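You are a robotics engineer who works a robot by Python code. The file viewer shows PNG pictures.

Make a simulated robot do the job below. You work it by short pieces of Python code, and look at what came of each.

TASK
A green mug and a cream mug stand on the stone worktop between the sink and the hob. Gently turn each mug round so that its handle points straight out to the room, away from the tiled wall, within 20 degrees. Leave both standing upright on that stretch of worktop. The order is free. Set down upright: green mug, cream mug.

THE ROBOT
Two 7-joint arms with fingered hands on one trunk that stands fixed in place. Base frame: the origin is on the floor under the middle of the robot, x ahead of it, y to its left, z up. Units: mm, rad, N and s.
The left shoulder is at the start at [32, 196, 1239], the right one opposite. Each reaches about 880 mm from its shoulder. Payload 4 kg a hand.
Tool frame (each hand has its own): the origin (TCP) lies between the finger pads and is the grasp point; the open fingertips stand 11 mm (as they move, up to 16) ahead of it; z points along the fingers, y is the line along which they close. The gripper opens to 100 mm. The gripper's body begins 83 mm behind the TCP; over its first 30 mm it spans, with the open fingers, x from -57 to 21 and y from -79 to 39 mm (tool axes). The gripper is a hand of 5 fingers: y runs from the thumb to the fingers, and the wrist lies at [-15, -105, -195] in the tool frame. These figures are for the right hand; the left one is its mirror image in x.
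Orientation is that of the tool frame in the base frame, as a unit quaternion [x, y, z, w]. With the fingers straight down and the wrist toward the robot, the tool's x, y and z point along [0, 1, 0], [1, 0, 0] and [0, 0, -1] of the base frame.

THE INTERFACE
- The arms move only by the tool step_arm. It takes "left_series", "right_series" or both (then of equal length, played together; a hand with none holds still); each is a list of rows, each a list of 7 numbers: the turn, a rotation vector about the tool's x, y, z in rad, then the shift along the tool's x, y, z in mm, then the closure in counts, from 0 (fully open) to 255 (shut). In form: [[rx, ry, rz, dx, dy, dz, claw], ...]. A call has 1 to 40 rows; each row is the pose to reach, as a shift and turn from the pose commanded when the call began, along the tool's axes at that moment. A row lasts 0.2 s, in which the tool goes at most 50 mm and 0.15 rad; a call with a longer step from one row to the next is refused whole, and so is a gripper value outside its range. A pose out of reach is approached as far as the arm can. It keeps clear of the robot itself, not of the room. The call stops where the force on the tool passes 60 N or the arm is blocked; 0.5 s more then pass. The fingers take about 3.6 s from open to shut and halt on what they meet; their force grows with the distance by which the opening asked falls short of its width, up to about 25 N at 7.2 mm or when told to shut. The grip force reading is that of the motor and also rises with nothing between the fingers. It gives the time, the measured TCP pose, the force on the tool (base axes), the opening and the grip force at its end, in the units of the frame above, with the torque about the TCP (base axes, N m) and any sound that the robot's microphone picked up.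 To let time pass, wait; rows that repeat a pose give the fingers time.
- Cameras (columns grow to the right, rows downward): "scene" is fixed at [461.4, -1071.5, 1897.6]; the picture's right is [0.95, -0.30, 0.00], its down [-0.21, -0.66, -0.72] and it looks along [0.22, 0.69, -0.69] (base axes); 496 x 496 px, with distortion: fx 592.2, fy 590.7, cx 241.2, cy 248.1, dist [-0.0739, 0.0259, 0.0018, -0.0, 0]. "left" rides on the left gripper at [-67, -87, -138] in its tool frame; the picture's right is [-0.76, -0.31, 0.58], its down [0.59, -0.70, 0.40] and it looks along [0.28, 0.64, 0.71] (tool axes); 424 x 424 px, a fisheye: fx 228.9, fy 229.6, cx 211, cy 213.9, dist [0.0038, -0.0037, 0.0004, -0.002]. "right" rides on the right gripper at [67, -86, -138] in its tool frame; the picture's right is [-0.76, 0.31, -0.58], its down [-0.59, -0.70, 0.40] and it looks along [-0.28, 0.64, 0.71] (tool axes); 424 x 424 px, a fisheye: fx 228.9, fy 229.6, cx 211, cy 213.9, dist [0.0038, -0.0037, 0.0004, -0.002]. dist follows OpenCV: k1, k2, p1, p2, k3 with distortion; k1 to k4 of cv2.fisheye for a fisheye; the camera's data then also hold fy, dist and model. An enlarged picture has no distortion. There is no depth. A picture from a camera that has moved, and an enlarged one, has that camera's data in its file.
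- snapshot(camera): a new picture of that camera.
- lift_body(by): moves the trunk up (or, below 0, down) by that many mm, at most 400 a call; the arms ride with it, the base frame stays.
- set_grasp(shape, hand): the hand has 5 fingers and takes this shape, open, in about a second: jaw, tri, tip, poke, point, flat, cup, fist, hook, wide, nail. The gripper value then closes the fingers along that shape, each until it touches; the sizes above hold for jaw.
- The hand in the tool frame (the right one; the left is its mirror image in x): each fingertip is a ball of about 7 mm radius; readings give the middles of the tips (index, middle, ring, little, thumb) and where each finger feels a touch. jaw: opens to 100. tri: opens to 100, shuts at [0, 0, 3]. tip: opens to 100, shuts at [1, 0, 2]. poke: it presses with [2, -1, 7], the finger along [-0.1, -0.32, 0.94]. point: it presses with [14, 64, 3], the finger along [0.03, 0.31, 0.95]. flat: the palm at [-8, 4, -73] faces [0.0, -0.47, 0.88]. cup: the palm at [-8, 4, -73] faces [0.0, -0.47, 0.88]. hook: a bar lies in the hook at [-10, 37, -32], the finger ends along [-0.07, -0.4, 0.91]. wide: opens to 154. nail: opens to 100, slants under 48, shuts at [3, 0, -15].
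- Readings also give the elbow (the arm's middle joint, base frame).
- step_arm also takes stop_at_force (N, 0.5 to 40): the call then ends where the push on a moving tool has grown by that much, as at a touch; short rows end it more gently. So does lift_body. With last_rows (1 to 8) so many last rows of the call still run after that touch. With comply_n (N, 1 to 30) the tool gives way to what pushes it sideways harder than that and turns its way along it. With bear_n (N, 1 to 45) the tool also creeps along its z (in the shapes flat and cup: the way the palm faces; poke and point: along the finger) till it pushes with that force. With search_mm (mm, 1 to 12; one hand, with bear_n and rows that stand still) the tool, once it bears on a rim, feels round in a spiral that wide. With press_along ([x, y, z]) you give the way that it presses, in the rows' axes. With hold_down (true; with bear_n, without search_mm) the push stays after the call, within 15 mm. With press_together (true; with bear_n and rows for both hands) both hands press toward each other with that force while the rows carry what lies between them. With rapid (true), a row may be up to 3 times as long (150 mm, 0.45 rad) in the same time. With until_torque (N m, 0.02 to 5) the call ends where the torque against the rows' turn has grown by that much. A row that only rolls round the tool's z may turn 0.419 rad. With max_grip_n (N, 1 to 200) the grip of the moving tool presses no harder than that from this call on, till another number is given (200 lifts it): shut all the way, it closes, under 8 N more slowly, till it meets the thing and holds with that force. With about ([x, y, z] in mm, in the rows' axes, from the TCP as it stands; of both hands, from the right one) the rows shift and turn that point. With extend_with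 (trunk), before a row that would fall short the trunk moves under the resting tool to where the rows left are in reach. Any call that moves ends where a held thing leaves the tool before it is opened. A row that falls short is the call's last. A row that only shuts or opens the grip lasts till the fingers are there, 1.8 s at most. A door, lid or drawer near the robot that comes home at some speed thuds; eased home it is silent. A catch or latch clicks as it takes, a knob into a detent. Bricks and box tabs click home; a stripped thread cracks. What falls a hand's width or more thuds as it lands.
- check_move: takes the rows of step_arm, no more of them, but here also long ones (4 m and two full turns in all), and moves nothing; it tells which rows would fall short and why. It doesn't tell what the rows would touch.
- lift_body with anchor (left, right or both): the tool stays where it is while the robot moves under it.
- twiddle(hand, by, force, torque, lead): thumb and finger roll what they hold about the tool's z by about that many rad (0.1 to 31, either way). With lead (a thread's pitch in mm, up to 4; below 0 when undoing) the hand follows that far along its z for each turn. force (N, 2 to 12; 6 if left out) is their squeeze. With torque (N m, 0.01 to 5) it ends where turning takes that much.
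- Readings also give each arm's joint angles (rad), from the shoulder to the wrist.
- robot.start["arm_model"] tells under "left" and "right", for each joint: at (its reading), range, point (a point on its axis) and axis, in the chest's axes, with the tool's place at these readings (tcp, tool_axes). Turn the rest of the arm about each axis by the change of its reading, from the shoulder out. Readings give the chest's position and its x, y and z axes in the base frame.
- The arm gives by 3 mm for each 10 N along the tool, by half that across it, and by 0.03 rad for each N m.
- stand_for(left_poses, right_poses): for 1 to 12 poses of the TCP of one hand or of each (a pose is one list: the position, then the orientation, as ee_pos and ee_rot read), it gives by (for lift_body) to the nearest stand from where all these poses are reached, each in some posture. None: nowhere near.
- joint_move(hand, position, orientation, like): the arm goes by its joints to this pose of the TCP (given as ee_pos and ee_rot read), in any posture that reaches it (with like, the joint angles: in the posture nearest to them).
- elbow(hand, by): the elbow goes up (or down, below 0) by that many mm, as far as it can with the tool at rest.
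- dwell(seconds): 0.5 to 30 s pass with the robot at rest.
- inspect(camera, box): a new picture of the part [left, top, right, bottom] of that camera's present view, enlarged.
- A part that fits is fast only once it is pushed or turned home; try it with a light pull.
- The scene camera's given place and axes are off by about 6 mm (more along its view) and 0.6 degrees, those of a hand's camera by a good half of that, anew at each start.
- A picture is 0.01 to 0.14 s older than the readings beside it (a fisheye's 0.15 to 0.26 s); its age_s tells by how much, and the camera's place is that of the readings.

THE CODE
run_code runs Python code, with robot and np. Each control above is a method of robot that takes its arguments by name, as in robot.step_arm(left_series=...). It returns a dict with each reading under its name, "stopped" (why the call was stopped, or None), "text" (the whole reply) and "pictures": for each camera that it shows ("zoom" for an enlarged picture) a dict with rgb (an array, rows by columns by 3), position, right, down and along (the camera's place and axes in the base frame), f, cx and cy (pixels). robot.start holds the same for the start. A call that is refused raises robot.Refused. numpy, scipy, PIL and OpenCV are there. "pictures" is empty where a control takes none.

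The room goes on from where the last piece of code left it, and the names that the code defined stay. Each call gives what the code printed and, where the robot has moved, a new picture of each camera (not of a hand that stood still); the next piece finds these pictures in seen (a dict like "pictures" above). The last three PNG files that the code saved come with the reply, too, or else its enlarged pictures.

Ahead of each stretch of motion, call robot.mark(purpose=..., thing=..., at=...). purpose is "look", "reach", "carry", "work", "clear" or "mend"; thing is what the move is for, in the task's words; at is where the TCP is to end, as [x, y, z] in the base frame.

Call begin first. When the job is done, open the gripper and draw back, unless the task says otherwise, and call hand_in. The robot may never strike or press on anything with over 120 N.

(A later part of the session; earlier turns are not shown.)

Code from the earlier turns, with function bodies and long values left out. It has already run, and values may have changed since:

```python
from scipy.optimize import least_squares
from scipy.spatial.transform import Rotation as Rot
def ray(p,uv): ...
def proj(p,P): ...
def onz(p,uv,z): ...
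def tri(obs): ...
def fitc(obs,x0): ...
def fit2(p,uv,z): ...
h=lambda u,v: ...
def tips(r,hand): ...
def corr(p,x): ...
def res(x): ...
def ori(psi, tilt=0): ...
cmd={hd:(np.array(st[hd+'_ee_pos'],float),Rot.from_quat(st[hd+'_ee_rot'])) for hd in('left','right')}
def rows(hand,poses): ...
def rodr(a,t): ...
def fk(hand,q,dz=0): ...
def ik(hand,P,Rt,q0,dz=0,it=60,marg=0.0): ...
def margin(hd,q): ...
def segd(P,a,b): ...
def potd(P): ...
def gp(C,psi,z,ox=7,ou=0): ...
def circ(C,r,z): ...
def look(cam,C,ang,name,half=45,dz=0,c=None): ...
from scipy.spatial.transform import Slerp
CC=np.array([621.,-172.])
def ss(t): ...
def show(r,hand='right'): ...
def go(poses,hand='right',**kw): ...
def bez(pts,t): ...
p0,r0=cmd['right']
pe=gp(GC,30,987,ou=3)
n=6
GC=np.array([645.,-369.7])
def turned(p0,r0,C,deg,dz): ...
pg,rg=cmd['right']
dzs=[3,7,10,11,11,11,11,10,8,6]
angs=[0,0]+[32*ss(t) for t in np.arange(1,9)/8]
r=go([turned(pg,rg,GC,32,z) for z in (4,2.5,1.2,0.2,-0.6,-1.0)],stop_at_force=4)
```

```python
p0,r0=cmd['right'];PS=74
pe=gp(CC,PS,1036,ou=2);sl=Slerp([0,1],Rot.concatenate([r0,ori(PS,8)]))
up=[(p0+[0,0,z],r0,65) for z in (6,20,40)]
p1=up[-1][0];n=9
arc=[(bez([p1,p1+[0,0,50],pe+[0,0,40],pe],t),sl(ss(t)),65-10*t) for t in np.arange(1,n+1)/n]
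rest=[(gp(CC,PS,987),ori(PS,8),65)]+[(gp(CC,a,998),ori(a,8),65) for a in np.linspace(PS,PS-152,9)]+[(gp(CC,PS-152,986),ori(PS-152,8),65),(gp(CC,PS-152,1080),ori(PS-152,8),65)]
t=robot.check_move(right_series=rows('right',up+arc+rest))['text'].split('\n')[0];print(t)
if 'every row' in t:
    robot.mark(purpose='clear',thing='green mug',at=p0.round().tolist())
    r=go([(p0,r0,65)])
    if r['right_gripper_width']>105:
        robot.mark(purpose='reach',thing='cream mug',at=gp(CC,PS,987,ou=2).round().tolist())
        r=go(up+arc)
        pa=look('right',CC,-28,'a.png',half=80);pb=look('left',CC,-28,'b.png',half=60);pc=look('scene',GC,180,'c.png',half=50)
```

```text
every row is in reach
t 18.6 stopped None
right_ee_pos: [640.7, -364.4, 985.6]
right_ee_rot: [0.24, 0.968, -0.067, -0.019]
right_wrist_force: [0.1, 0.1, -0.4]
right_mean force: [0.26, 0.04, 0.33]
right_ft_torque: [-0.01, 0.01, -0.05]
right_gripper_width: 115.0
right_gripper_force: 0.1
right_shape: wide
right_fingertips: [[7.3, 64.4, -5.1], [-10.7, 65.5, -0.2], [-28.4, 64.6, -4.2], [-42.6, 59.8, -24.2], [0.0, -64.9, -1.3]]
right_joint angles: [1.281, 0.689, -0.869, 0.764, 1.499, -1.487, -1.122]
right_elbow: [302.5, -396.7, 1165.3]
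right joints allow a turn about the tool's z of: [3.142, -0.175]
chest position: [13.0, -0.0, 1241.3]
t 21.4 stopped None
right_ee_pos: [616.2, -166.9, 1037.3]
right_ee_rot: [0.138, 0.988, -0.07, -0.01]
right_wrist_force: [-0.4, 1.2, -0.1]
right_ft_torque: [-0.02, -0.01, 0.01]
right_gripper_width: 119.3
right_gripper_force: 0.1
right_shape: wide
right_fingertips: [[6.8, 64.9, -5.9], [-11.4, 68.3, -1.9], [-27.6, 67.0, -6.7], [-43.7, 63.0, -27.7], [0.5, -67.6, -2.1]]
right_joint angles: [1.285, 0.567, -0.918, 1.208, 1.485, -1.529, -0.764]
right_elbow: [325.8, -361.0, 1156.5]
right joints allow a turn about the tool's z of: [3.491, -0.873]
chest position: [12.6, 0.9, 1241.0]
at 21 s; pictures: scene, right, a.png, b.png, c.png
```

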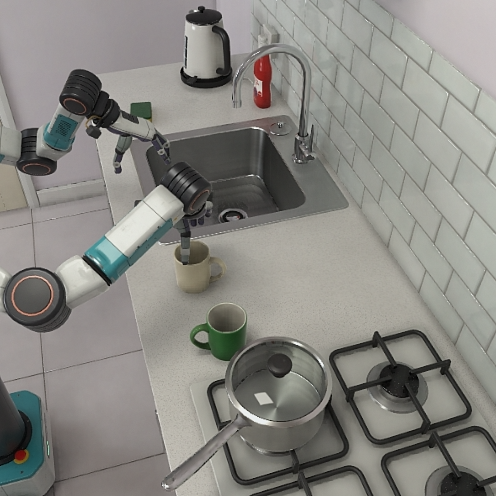

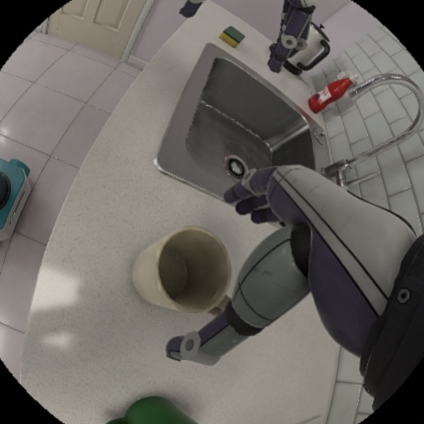

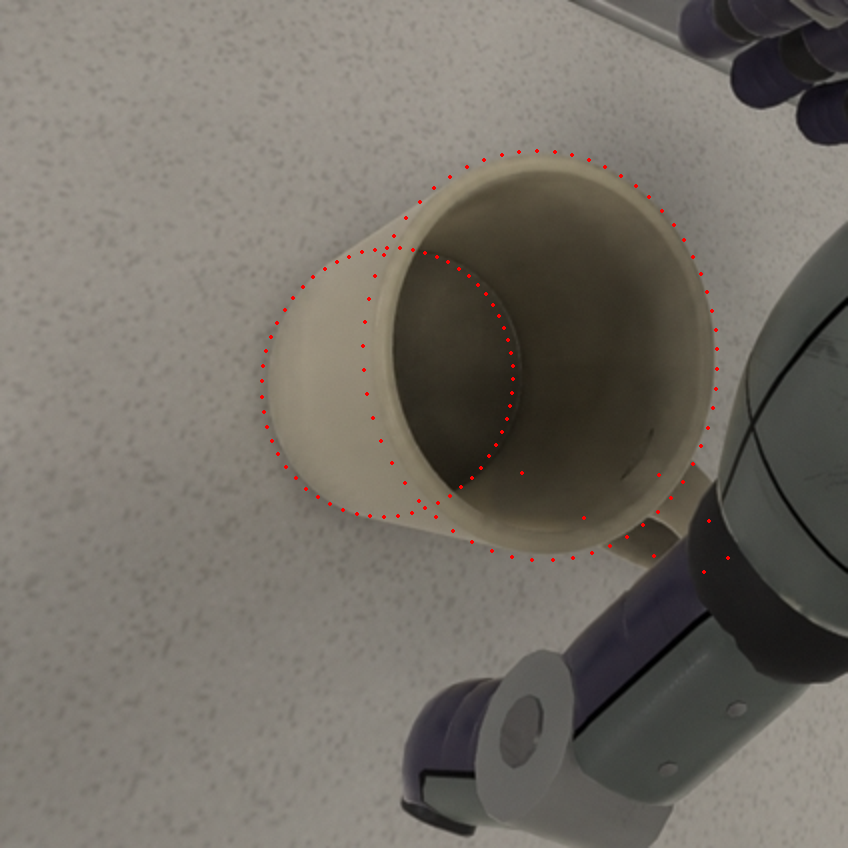

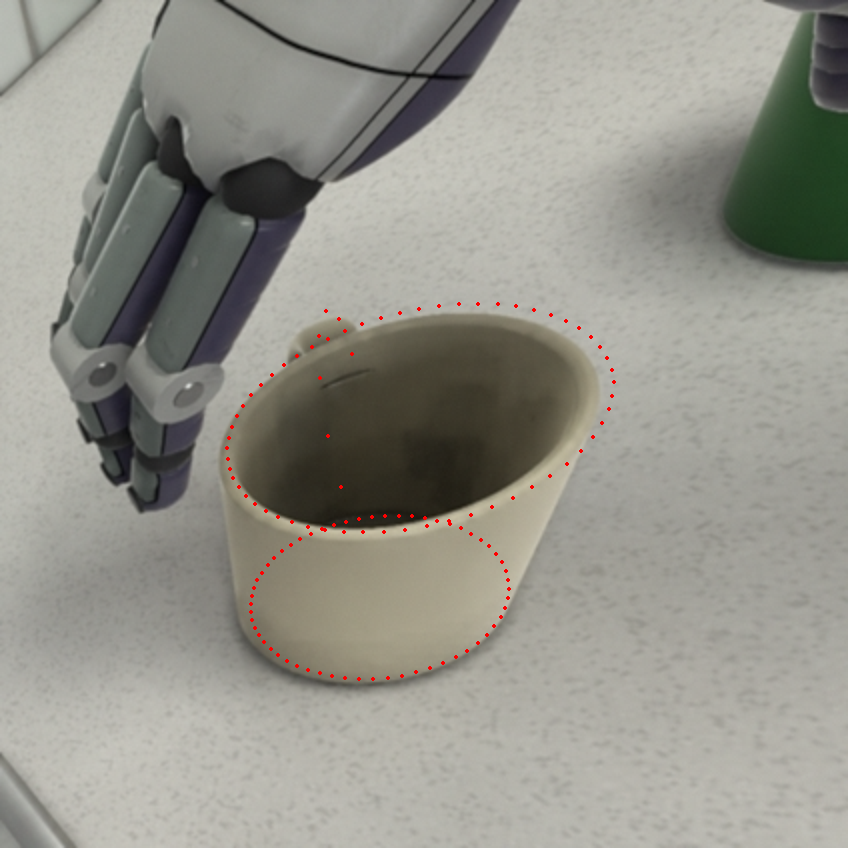

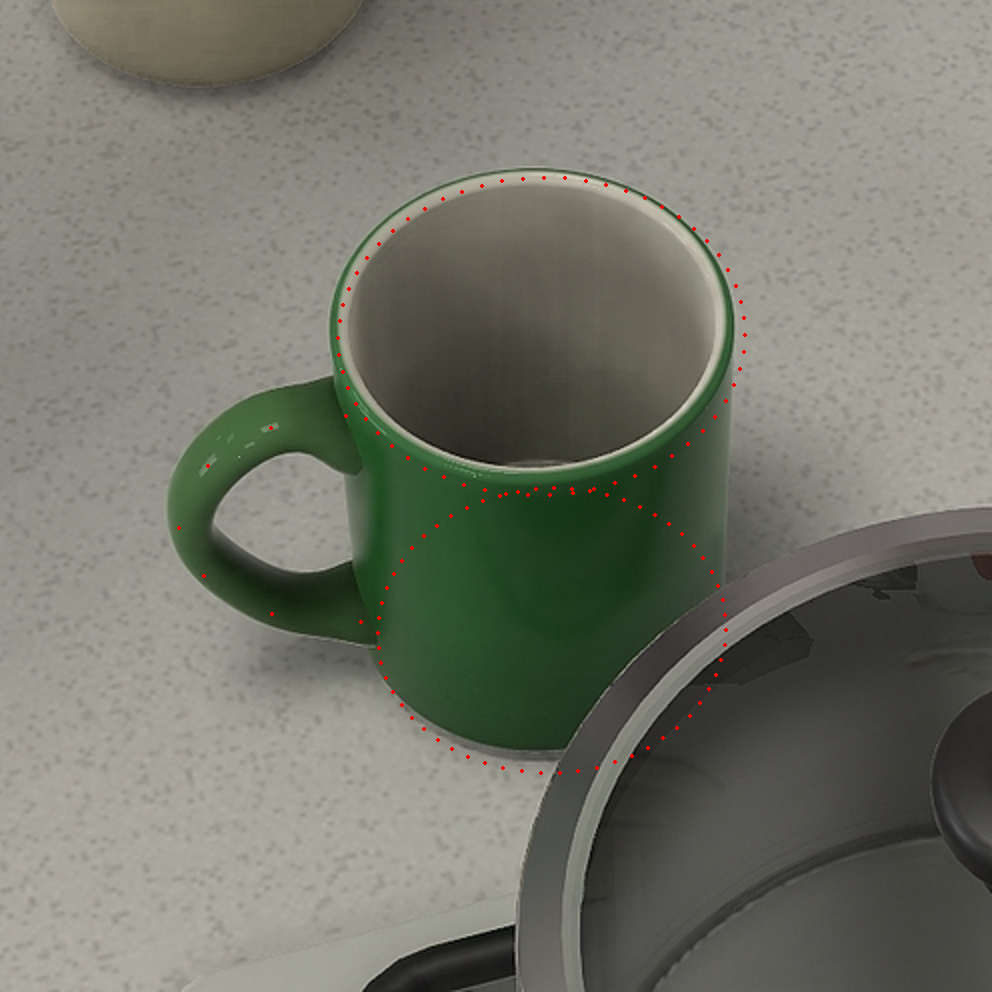

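```python
CC=np.array([621.3,-171.3])
p0,r0=cmd['right'];pe=gp(CC,PS,985.5,ou=1.5)
n=6
r=go([(p0+(pe-p0)*ss(t),r0,55+10*t) for t in np.arange(1,n+1)/n])
if not r['stopped'] and np.linalg.norm(r['right_wrist_force'])<4:
    r=go([(pe,r0,255)]*2,max_grip_n=12)
pg,rg=cmd['right']
N=22
angs=[0,0]+[-152*ss(t) for t in np.arange(1,N+1)/N];dzs=[3,8,12]+[14]*(N-5)+[13,11,9,7]
turn=[turned(pg,rg,CC,a,z) for a,z in zip(angs,dzs)];print(len(angs),len(dzs),np.abs(np.diff(angs)).max())
print(robot.check_move(right_series=rows('right',turn))['text'])
pa=look('right',CC,-28,'a.png',half=95);pb=look('left',CC,-28,'b.png',half=60);pc=look('scene',CC,-28,'c.png',half=50)
```

```text
t 23.0 stopped None
right_ee_pos: [614.1, -169.5, 985.8]
right_ee_rot: [0.138, 0.988, -0.07, -0.01]
right_wrist_force: [0.6, -0.1, 0.2]
right_ft_torque: [-0.02, 0.0, 0.0]
right_gripper_width: 114.7
right_gripper_force: 0.0
right_shape: wide
right_fingertips: [[5.7, 63.6, -4.6], [-11.4, 64.4, -1.1], [-28.0, 64.8, -4.6], [-44.1, 59.8, -24.8], [0.1, -66.0, -1.2]]
right_joint angles: [1.21, 0.578, -0.951, 1.203, 1.473, -1.44, -0.806]
right_elbow: [318.5, -363.1, 1137.3]
right joints allow a turn about the tool's z of: [3.491, -0.698]
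chest position: [12.7, 0.3, 1240.0]
t 25.7 stopped None
right_ee_pos: [614.6, -169.5, 986.3]
right_ee_rot: [0.138, 0.988, -0.069, -0.01]
right_wrist_force: [0.1, -0.2, 1.5]
right_mean force: [0.01, 0.01, 0.13]
right_ft_torque: [0.05, -0.01, -0.03]
right_gripper_width: 81.9
right_gripper_force: 12.0
right_shape: wide
right_fingertips: [[5.3, 47.5, 2.2], [-11.1, 46.9, 4.2], [-27.5, 45.4, -0.1], [-42.0, 45.7, -17.3], [1.6, -39.2, 3.0]]
right_touch: [[5.9, 37.6, -22.5], [-9.9, 42.1, 3.7], -, -, [0.1, -35.0, 2.4]]
right_joint angles: [1.21, 0.576, -0.949, 1.201, 1.475, -1.44, -0.808]
right_elbow: [315.8, -361.1, 1140.4]
right joints allow a turn about the tool's z of: [3.491, -0.698]
chest position: [12.7, 0.4, 1240.0]
24 24 10.335086401202119
every row is in reach
right fingertips at the last pose, as now bent (base frame): [[644.0, -216.0, 984.0], [627.0, -219.0, 982.0], [610.0, -221.0, 986.0], [597.0, -227.0, 1003.0], [621.0, -132.0, 995.0]]
at 26 s; pictures: scene, right, a.png, b.png, c.png
```

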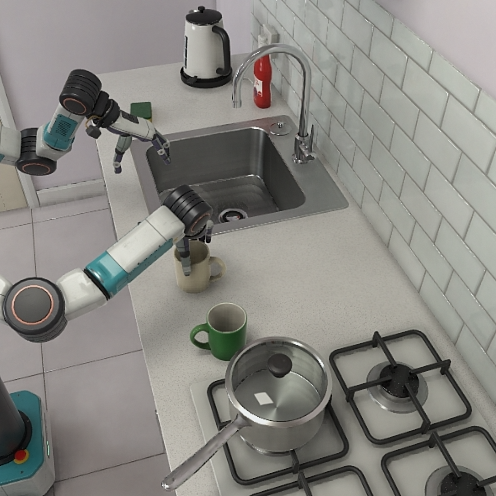

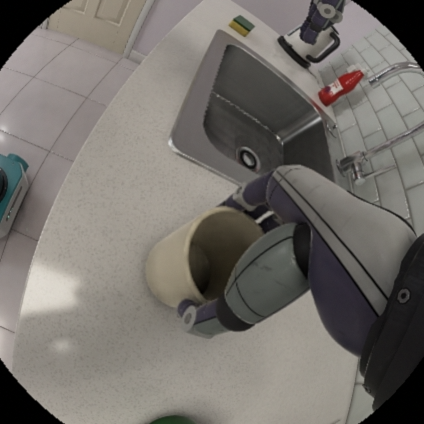

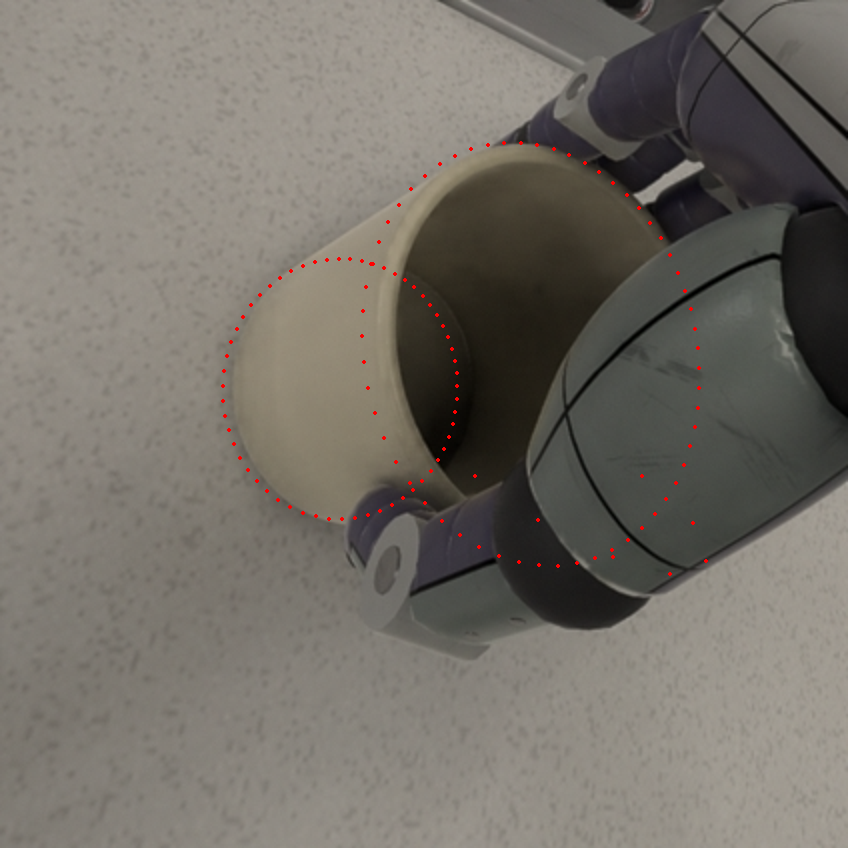

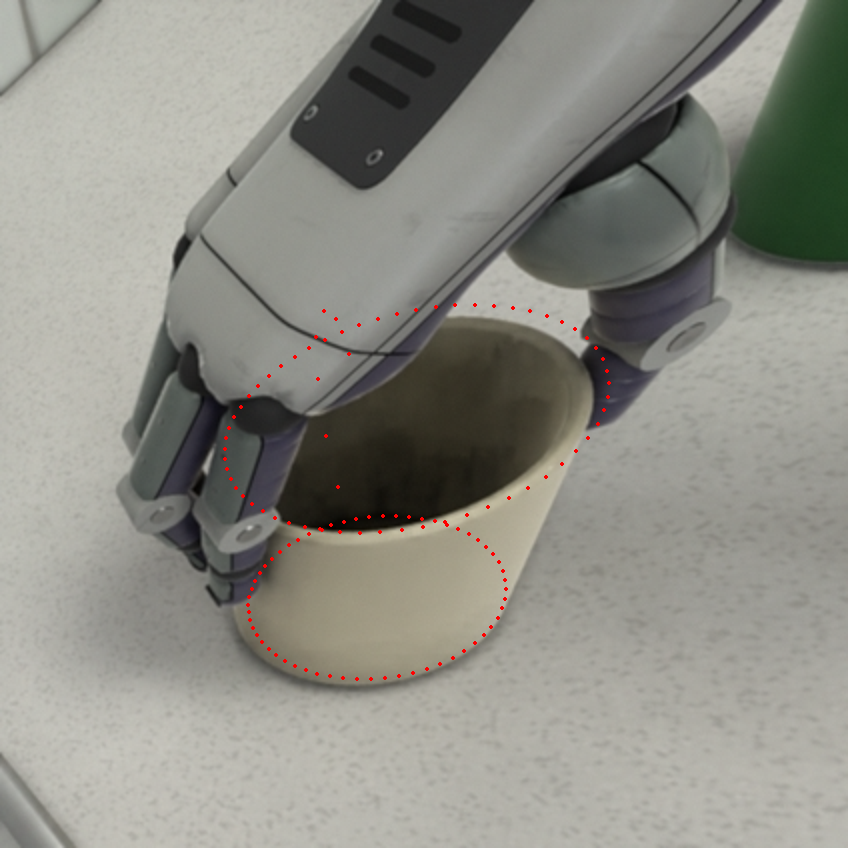

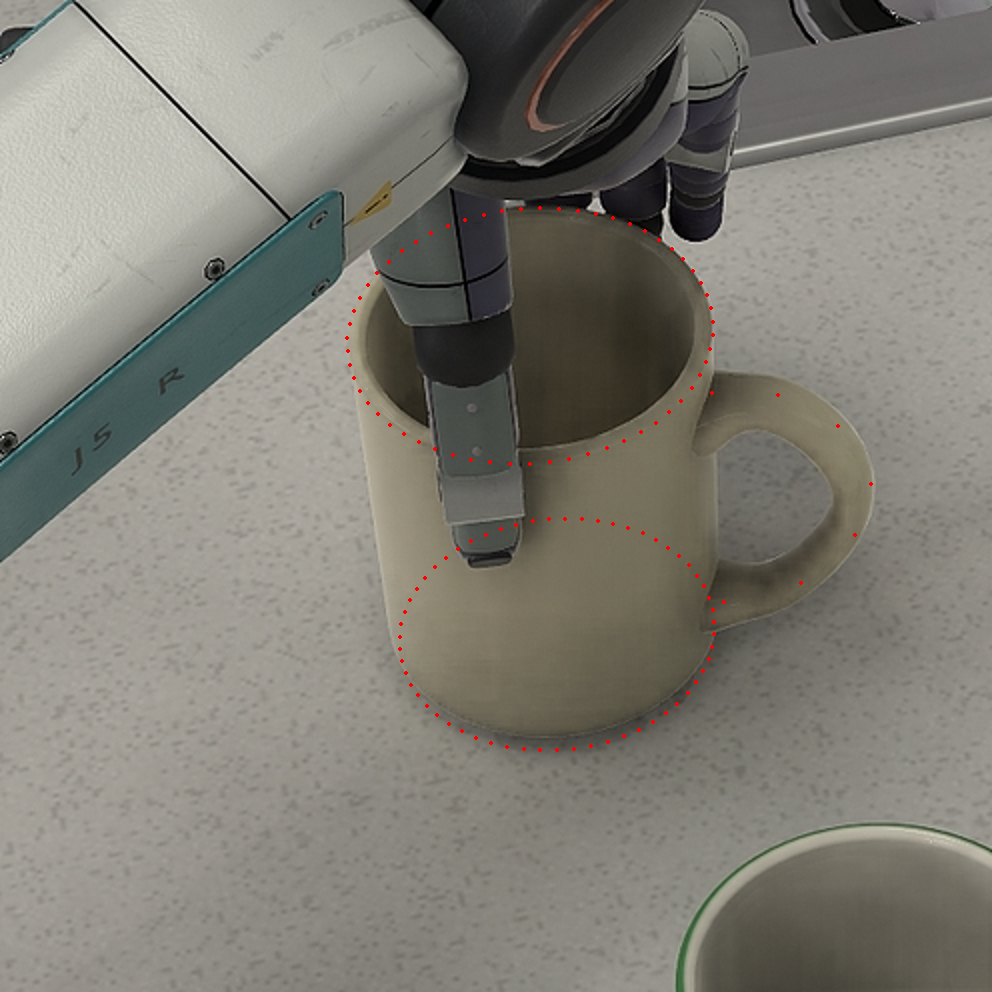

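```python
w=np.r_[[.2,.45,.7,.9],np.ones(18),[.9,.7,.45,.2]];DA=-153
angs=[0,0]+list(DA*np.cumsum(w)/w.sum());dzs=[3,8,12]+[14]*(len(angs)-7)+[13,11,9,7]
print(np.abs(np.diff(angs)).max())
robot.mark(purpose='work',thing='cream mug',at=turned(pg,rg,CC,DA,0)[0].round().tolist())
r=go([turned(pg,rg,CC,a,z) for a,z in zip(angs,dzs)])
print(r['left_ee_pos'],r['left_wrist_force'])
pa=look('right',CC,180,'a.png',half=95,dz=7);pb=look('left',CC,180,'b.png',half=60,dz=7);pc=look('scene',CC,180,'c.png',half=50,dz=7)
```

```text
6.800000000000011
t 31.8 stopped None
right_ee_pos: [629.9, -172.1, 997.3]
right_ee_rot: [0.993, 0.094, -0.005, -0.066]
right_wrist_force: [2.1, -0.3, 8.4]
right_ft_torque: [-0.13, 0.01, 0.04]
right_gripper_width: 81.6
right_gripper_force: 12.3
right_shape: wide
right_fingertips: [[7.7, 48.0, 1.6], [-11.1, 46.9, 4.2], [-27.5, 45.4, -0.1], [-42.0, 45.7, -16.8], [0.0, -39.9, 3.4]]
right_touch: [[5.1, 38.2, -14.5], [-11.1, 43.5, 4.4], [-23.7, 39.0, -1.9], -, [0.1, -34.1, 2.8]]
right_joint angles: [1.306, 0.356, -1.117, 1.215, 0.695, -2.018, 1.976]
right_elbow: [355.1, -290.1, 1151.9]
right joints allow a turn about the tool's z of: [0.873, -3.142]
chest position: [12.3, 0.5, 1239.5]
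[565.8, 44.8, 1103.5] [0.2, -0.5, 0.4]
at 32 s; pictures: scene, right, a.png, b.png, c.png
```

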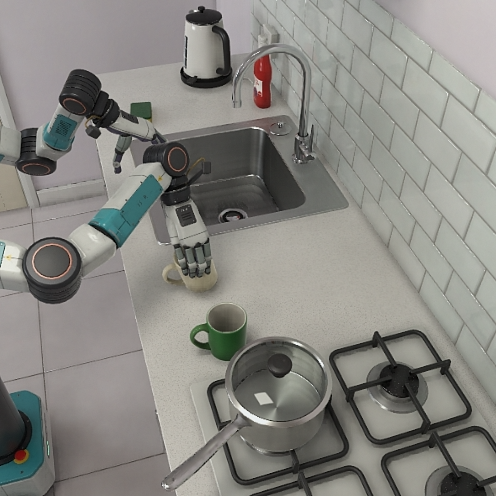

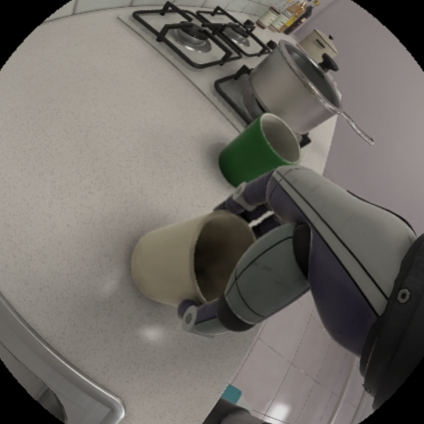

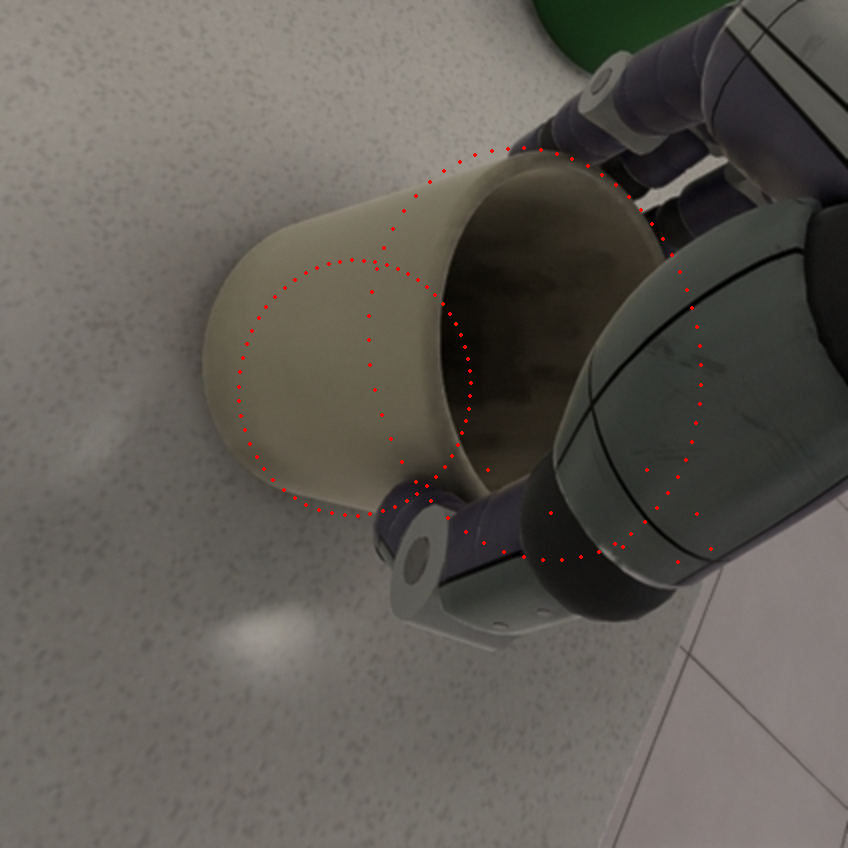

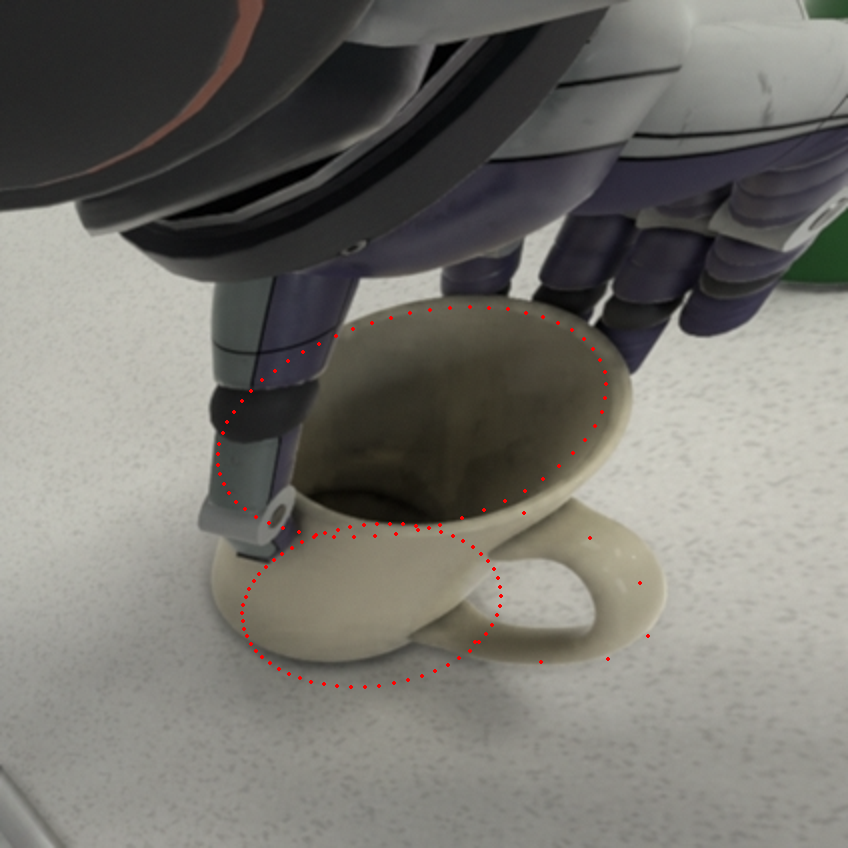

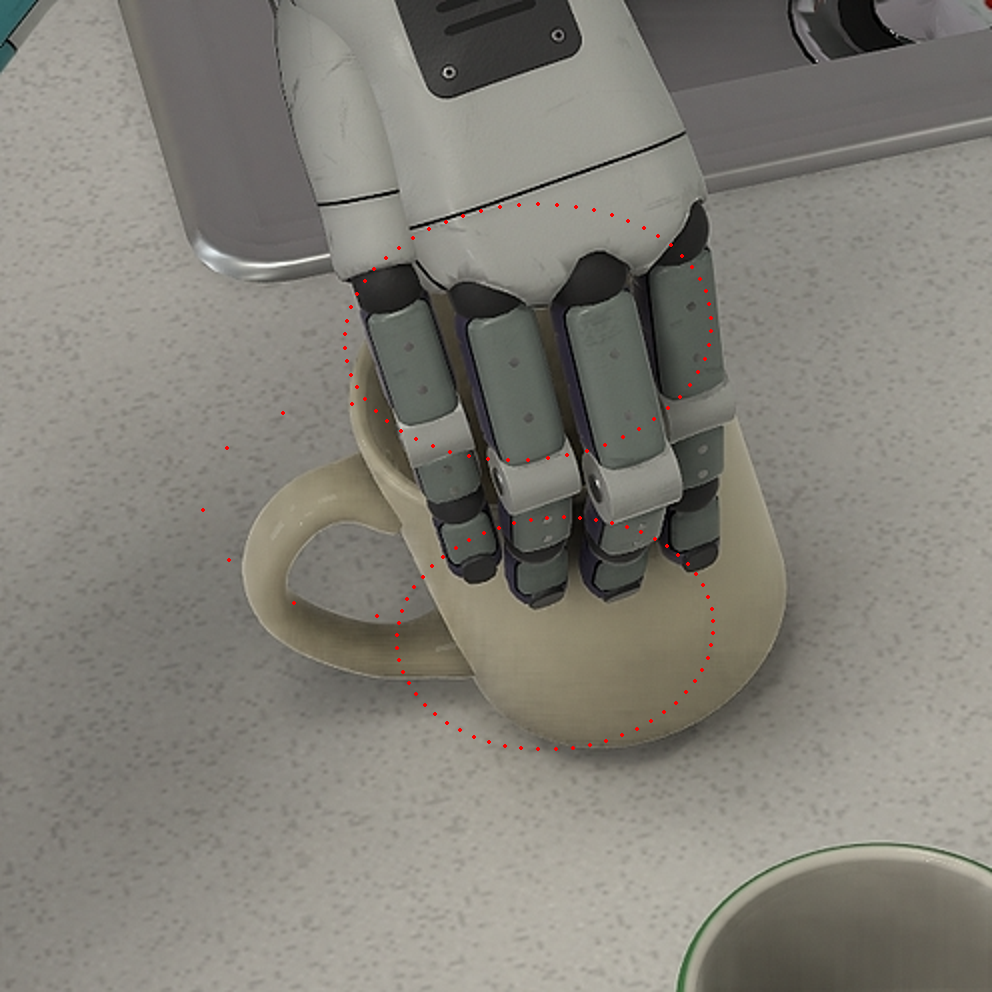

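```python
H2=lambda L_:[h(*u) for u in L_]
rim=[(pb,H2([(470,296),(632,395),(600,462),(430,537),(345,325),(400,303)])),(pa,H2([(540,151),(427,330),(445,440),(620,185),(660,240)])),(pc,H2([(349,400),(380,478)]))]
sil=[(pa,H2([(300,224),(380,198),(460,173),(305,495),(370,511)])),(pc,H2([(412,555),(437,610),(737,420),(770,515)])),(pb,H2([(475,587)]))]
def axis_of(x): a=np.array([x[3],x[4],1.]);return a/np.linalg.norm(a)
def fm(x,rim,sil):
    c=x[:3];a=axis_of(x);o=[]
    for p,uv in rim:
        d=ray(p,uv);P=p['position']+d*(((c-p['position'])@a)/(d@a))[:,None];o+=list(np.linalg.norm(P-c,axis=1)-x[5])
    for p,uv in sil:
        n=np.cross(ray(p,uv),a);n/=np.linalg.norm(n,axis=1,keepdims=True);o+=list(np.abs(n@(c-p['position']))-x[5])
    return o
s=least_squares(fm,[615,-175,1012,-.2,0,39],args=(rim,sil));print(s.x,s.fun.round(1));ax=axis_of(s.x);print(ax,np.degrees(np.arccos(ax[2])))
base=s.x[:3]-ax*91;dn=np.array([0,0,-1.])+ax*ax[2];dn/=np.linalg.norm(dn);print('base',base,'low',base+dn*35)
print(cmd['right'][0],r['right_ee_pos'],np.degrees((Rot.from_quat(r['right_ee_rot'])*cmd['right'][1].inv()).as_rotvec()))
print(tri([(pb,h(664,590)),(pc,h(245,570))]))
```

```text
[ 617.175 -176.364 1014.123   -0.213   -0.081   38.807] [ 1.3  1.2 -0.  -0.1  0.2  1.6 -0.7  0.6  1.1 -1.  -0.1 -1.4  2.3 -2.2 -1.3 -0.8 -0.9  0.2 -0.5 -0.5  0.9  0.4 -0.2]
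[-0.208 -0.079  0.975] 12.859928398162483
base [ 636.101 -169.154  925.405] low [ 604.215 -181.302  917.615]
[ 628.458 -171.437  992.5  ] [629.9, -172.1, 997.3] [-0.374 -0.217 -0.195]
(array([ 553.667, -186.041,  976.457]), [1.7, 1.7])
at 32 s; pictures: none, as the robot has not moved
```

```python
low=base+dn*35
rv=np.cross(ax,[0,0,1.]);rv=rv/np.linalg.norm(rv)*np.arccos(ax[2]);print(np.degrees(rv))
pm=np.array(r['right_ee_pos'])+[-.5,0,-.7];rm=cmd['right'][1]
def righted(f,dz=0):
    R_=Rot.from_rotvec(rv*f);return low+R_.apply(pm-low)+[0,0,dz],R_*rm,255
P=[righted(ss(t)) for t in np.arange(1,9)/8];print(P[-1][0])
print(robot.check_move(right_series=rows('right',P+[righted(1,30),righted(1,60)]))['text'])
CP=np.array(r['chest position'])
qn=np.array(r['right_joint angles'])
for seed in (qn,qn+[.2,0,-.35,0,.35,.15,.2],qn+[.4,0,-.7,0,.7,.3,.4],qn+[.55,0,-1,0,1,.4,.5]):
    for pp_,rr_,_ in (righted(0),righted(1),righted(1,50)):
        q,ok=ik('right',pp_,rr_,seed);print(ok,q.round(2),fk('right',q)[2][[3,5]].round().tolist())
```

```text
[-4.578 12.017  0.   ]
[ 645.199 -166.081  988.652]
every row is in reach
right fingertips at the last pose, as now bent (base frame): [[659.0, -212.0, 1040.0], [641.0, -214.0, 1042.0], [626.0, -215.0, 1050.0], [616.0, -219.0, 1070.0], [638.0, -126.0, 1050.0]]
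True [ 1.31  0.36 -1.13  1.21  0.71 -2.01  1.98] [[352.0, -292.0, 1153.0], [600.0, -99.0, 1204.0]]
True [ 1.44  0.14 -1.27  0.71  0.77 -1.97  1.75] [[372.0, -214.0, 1188.0], [659.0, -77.0, 1192.0]]
True [ 1.58  0.16 -1.47  0.73  1.01 -1.98  1.78] [[375.0, -221.0, 1231.0], [659.0, -77.0, 1242.0]]
True [ 1.5   0.41 -1.49  1.21  1.03 -1.85  2.11] [[357.0, -305.0, 1206.0], [600.0, -99.0, 1204.0]]
True [ 1.53  0.16 -1.56  0.71  1.07 -1.89  1.82] [[375.0, -218.0, 1212.0], [659.0, -77.0, 1192.0]]
True [ 1.61  0.16 -1.54  0.73  1.09 -1.96  1.79] [[375.0, -221.0, 1238.0], [659.0, -77.0, 1242.0]]
True [ 1.71  0.39 -1.86  1.21  1.33 -1.66  2.19] [[360.0, -299.0, 1262.0], [600.0, -99.0, 1204.0]]
True [ 1.65  0.14 -1.9   0.71  1.4  -1.77  1.86] [[376.0, -214.0, 1241.0], [659.0, -77.0, 1192.0]]
True [ 1.72  0.15 -1.89  0.73  1.42 -1.84  1.84] [[375.0, -217.0, 1268.0], [659.0, -77.0, 1242.0]]
True [ 1.85  0.33 -2.14  1.21  1.55 -1.5   2.21] [[359.0, -282.0, 1303.0], [600.0, -99.0, 1204.0]]
True [ 1.72  0.1  -2.15  0.71  1.64 -1.68  1.87] [[376.0, -204.0, 1261.0], [659.0, -77.0, 1192.0]]
True [ 1.8   0.11 -2.14  0.73  1.66 -1.74  1.84] [[373.0, -207.0, 1289.0], [659.0, -77.0, 1242.0]]
at 32 s; pictures: scene
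```

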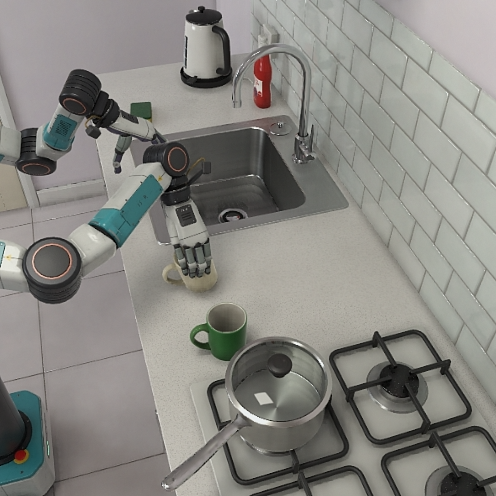

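```python
robot.mark(purpose='mend',thing='cream mug',at=P[-1][0].round().tolist())
r=go(P)
pa=look('right',CC+[15,3],180,'a.png',half=95);pb=look('left',CC+[15,3],180,'b.png',half=60);pc=look('scene',CC+[15,3],180,'c.png',half=50)
```

```text
t 33.7 stopped None
right_ee_pos: [645.3, -164.9, 990.7]
right_ee_rot: [0.989, 0.084, -0.115, -0.038]
right_wrist_force: [1.4, -1.0, 4.0]
right_ft_torque: [-0.08, 0.05, 0.01]
right_gripper_width: 81.6
right_gripper_force: 11.8
right_shape: wide
right_fingertips: [[7.7, 48.0, 1.6], [-11.1, 46.9, 4.2], [-27.5, 45.4, -0.1], [-42.0, 45.7, -16.8], [0.0, -39.9, 3.4]]
right_touch: [[5.0, 38.2, -14.9], [-9.5, 43.4, 3.8], [-23.8, 40.4, -1.1], -, [-0.7, -34.1, 3.0]]
right_joint angles: [1.426, 0.133, -1.229, 0.709, 0.728, -1.988, 1.742]
right_elbow: [371.0, -212.4, 1185.7]
right joints allow a turn about the tool's z of: [0.175, -2.618]
chest position: [12.6, 0.6, 1239.9]
at 34 s; pictures: scene, right, a.png, b.png, c.png
```

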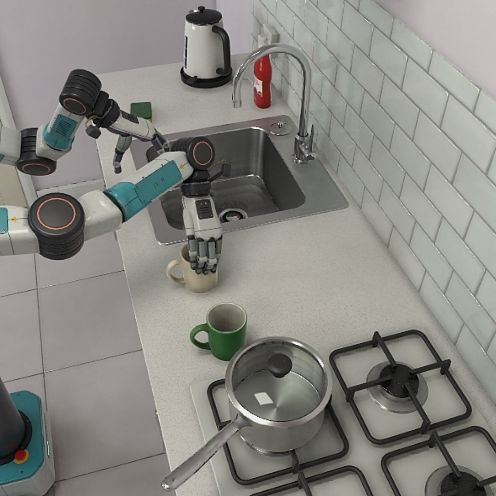

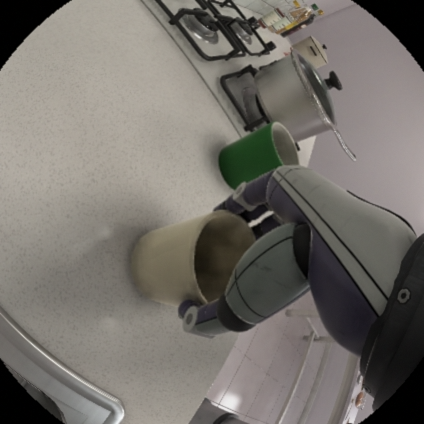

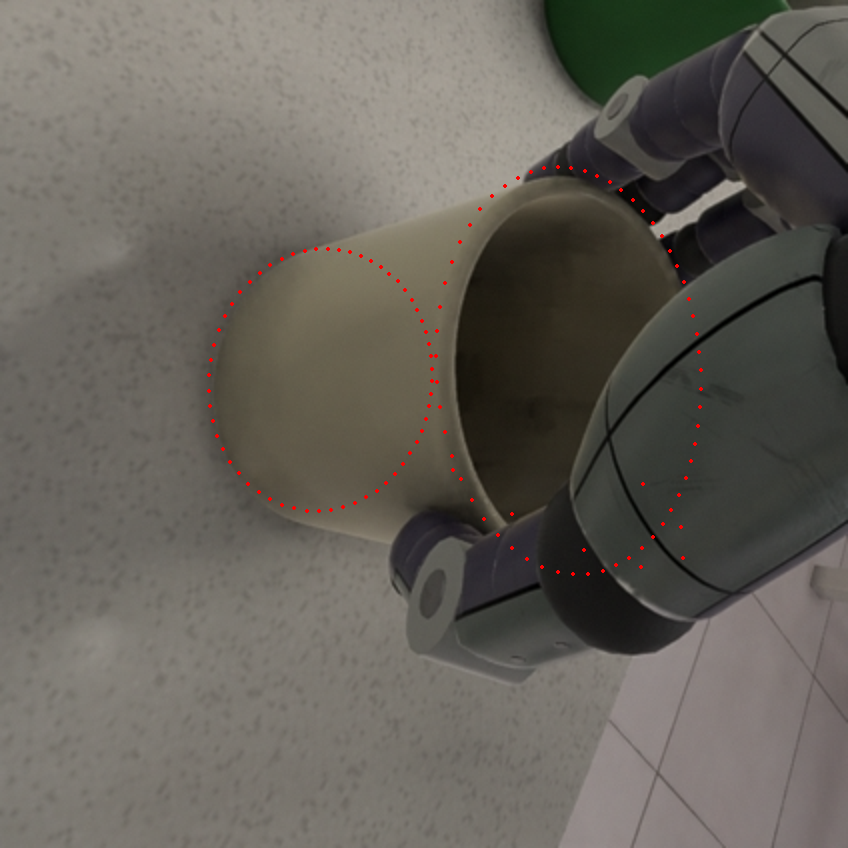

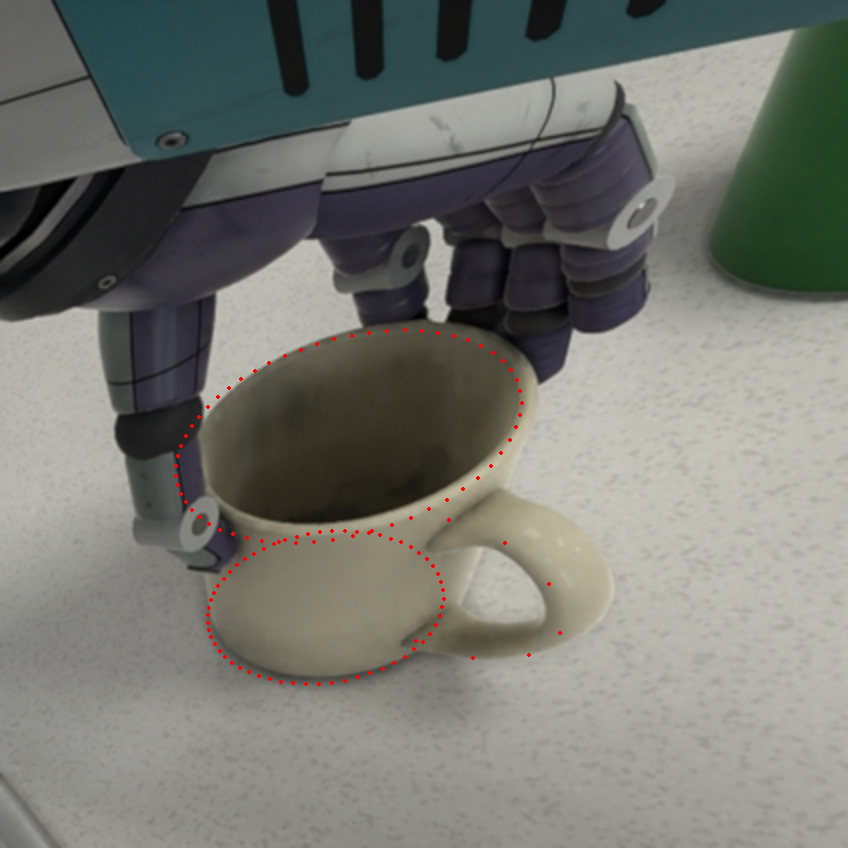

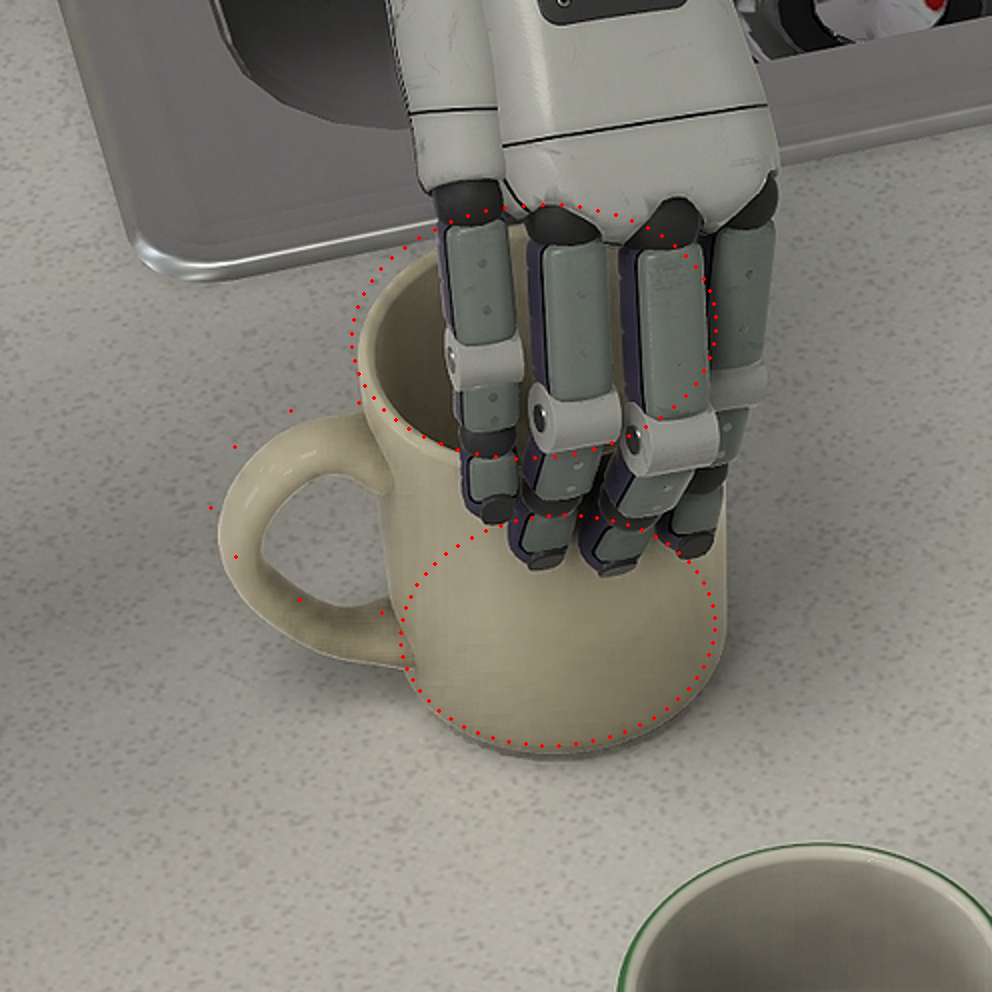

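```python
rim=[(pb,H2([(420,320),(538,395),(480,488),(320,536),(200,450),(270,360)])),(pa,H2([(560,177),(443,370),(490,525),(650,220)])),(pc,H2([(358,355),(400,258),(400,440),(445,467)]))]
sil=[(pa,H2([(330,243),(410,219),(490,196),(320,526),(385,541)])),(pc,H2([(383,530),(391,590),(725,500),(727,590)])),(pb,H2([(478,560),(520,460)]))]
s=least_squares(fm,[635,-172,1006,0,0,39],args=(rim,sil));print(s.x,s.fun.round(1),np.degrees(np.arccos(axis_of(s.x)[2])))
for o in ([(pb,h(606,600)),(pc,h(222,540))],[(pb,h(465,515)),(pc,h(372,450))]):
    Q,e=tri(o);d=Q[:2]-s.x[:2];print(Q,e,np.degrees(np.arctan2(d[1],d[0]))%360,np.linalg.norm(d))
CN=s.x[:2].copy()
pb=look('left',CN,188,'b.png',half=60,dz=-1);pc=look('scene',CN,188,'c.png',half=50,dz=-1)
```

```text
[ 634.442 -170.598 1007.638   -0.021   -0.018   39.19 ] [ 3.7  0.9  0.6 -1.4 -2.8  2.6 -1.3  2.6  3.  -0.7 -2.   0.   0.4  2.  -3.1 -2.2 -1.6  0.5  1.4 -2.3 -2.3  0.9 -0.2  0.6  0.8] 1.602042799599308
[ 561.75  -180.093  976.576] [0.3, 0.3] 187.44215509812915 73.30912948306029
[ 597.596 -175.763  989.831] [0.8, 0.8] 187.9807024873581 37.205781997391604
at 34 s; pictures: b.png, c.png
```

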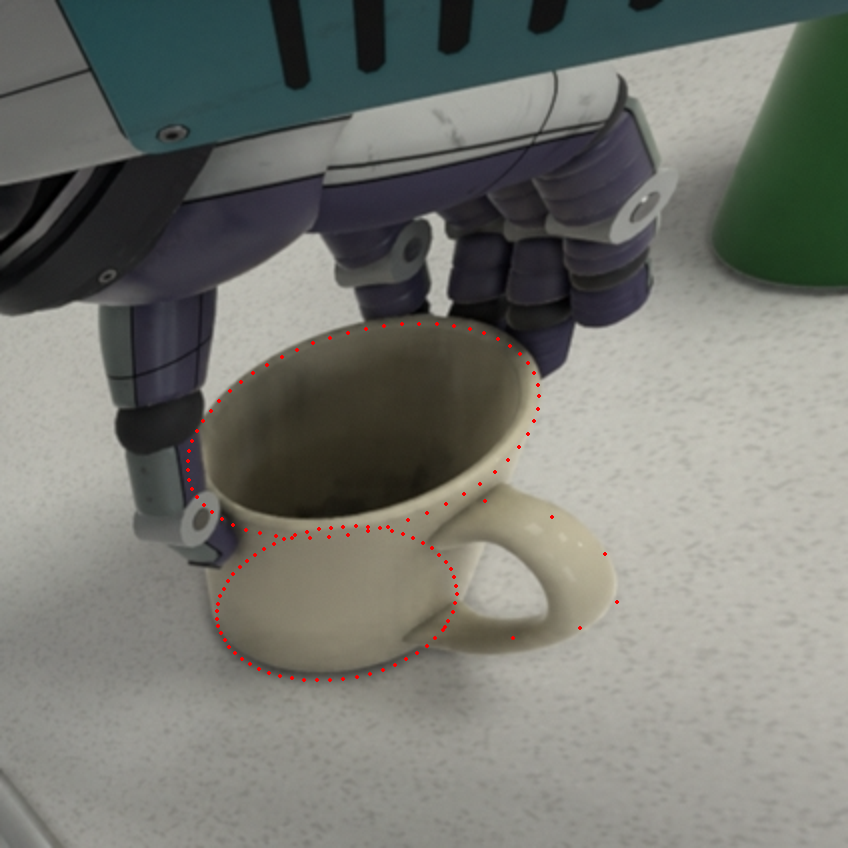

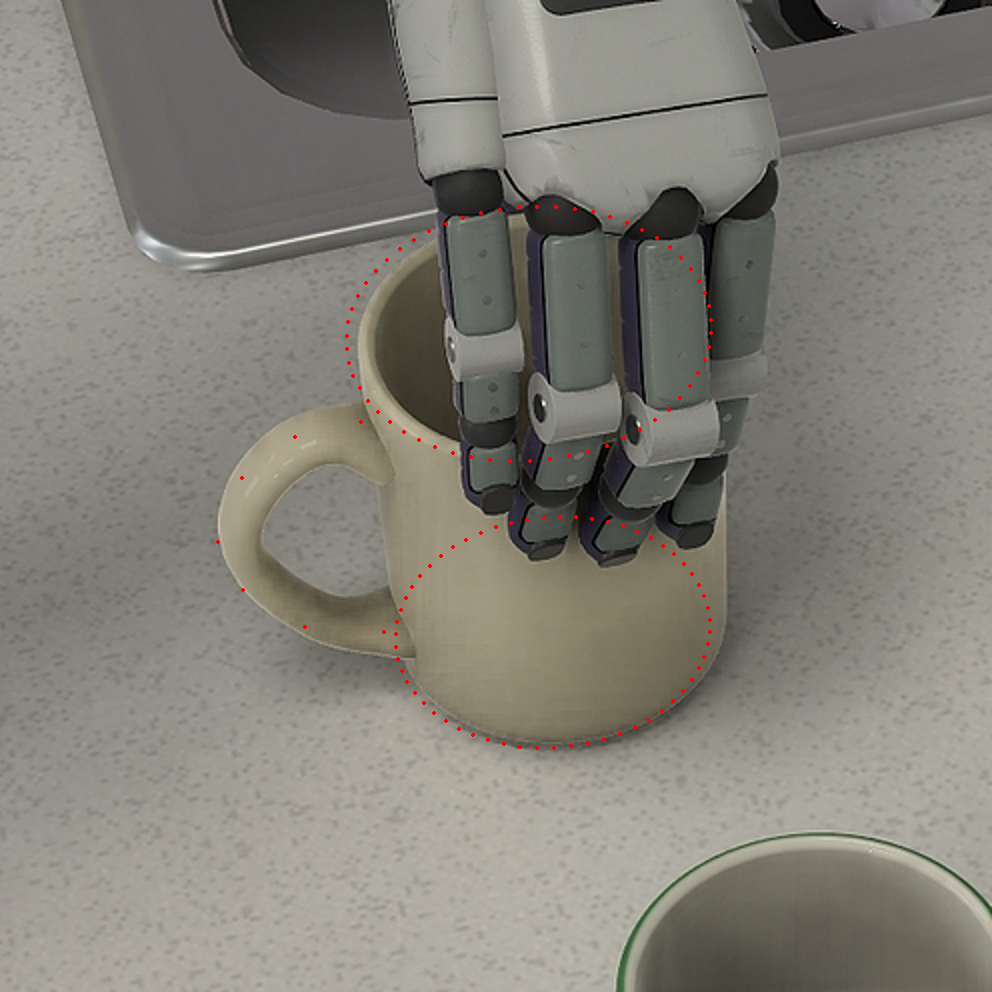

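```python
p0,r0=cmd['right'];pe=np.array([560,-235,1135.])
up=[(p0+[0,0,z],r0,65) for z in (6,20,40)]
p1=up[-1][0];n=8;sl=Slerp([0,1],Rot.concatenate([r0,ori(-50,0)]))
arc=[(bez([p1,p1+[0,0,50],pe+[10,8,0],pe],t),sl(ss(t)),65) for t in np.arange(1,n+1)/n]
t=robot.check_move(right_series=rows('right',up+arc))['text'].split('\n')[0];print(t)
if 'every row' in t:
    robot.mark(purpose='clear',thing='cream mug',at=pe.tolist())
    r=go([(p0,r0,65)])
    if r['right_gripper_width']>105:
        r=go(up+arc)
        pb=look('left',CN,187,'a.png',half=60);pc=look('scene',CN,187,'b.png',half=50);pd_=look('scene',GC+[-1,2],180,'c.png',half=50)
```

```text
every row is in reach
t 36.2 stopped None
right_ee_pos: [645.5, -164.9, 990.9]
right_ee_rot: [0.989, 0.083, -0.116, -0.037]
right_wrist_force: [0.5, -0.2, 0.1]
right_mean force: [-0.43, -0.07, -0.14]
right_ft_torque: [0.0, 0.01, 0.02]
right_gripper_width: 121.0
right_gripper_force: 0.1
right_shape: wide
right_fingertips: [[5.3, 69.9, -9.9], [-10.5, 64.7, 0.0], [-28.5, 65.0, -3.8], [-44.2, 67.0, -31.7], [-0.4, -65.3, -1.6]]
right_joint angles: [1.428, 0.127, -1.229, 0.7, 0.724, -1.99, 1.74]
right_elbow: [372.6, -210.6, 1187.4]
right joints allow a turn about the tool's z of: [0.175, -2.618]
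chest position: [12.7, 0.5, 1239.9]
t 39.0 stopped None
right_ee_pos: [560.6, -235.4, 1136.4]
right_ee_rot: [0.939, 0.343, 0.0, 0.001]
right_wrist_force: [0.7, 0.2, -0.3]
right_ft_torque: [-0.04, -0.02, 0.0]
right_gripper_width: 114.9
right_gripper_force: 0.1
right_shape: wide
right_fingertips: [[6.3, 63.2, -3.5], [-10.5, 64.7, 0.0], [-28.5, 65.0, -3.8], [-42.9, 60.7, -26.1], [0.8, -65.4, -1.0]]
right_joint angles: [1.873, 0.78, -1.653, 1.796, 1.143, -1.806, 1.791]
right_elbow: [290.3, -413.8, 1305.5]
right joints allow a turn about the tool's z of: [1.745, -3.491]
chest position: [12.6, 0.5, 1240.5]
at 39 s; pictures: scene, right, a.png, b.png, c.png
```

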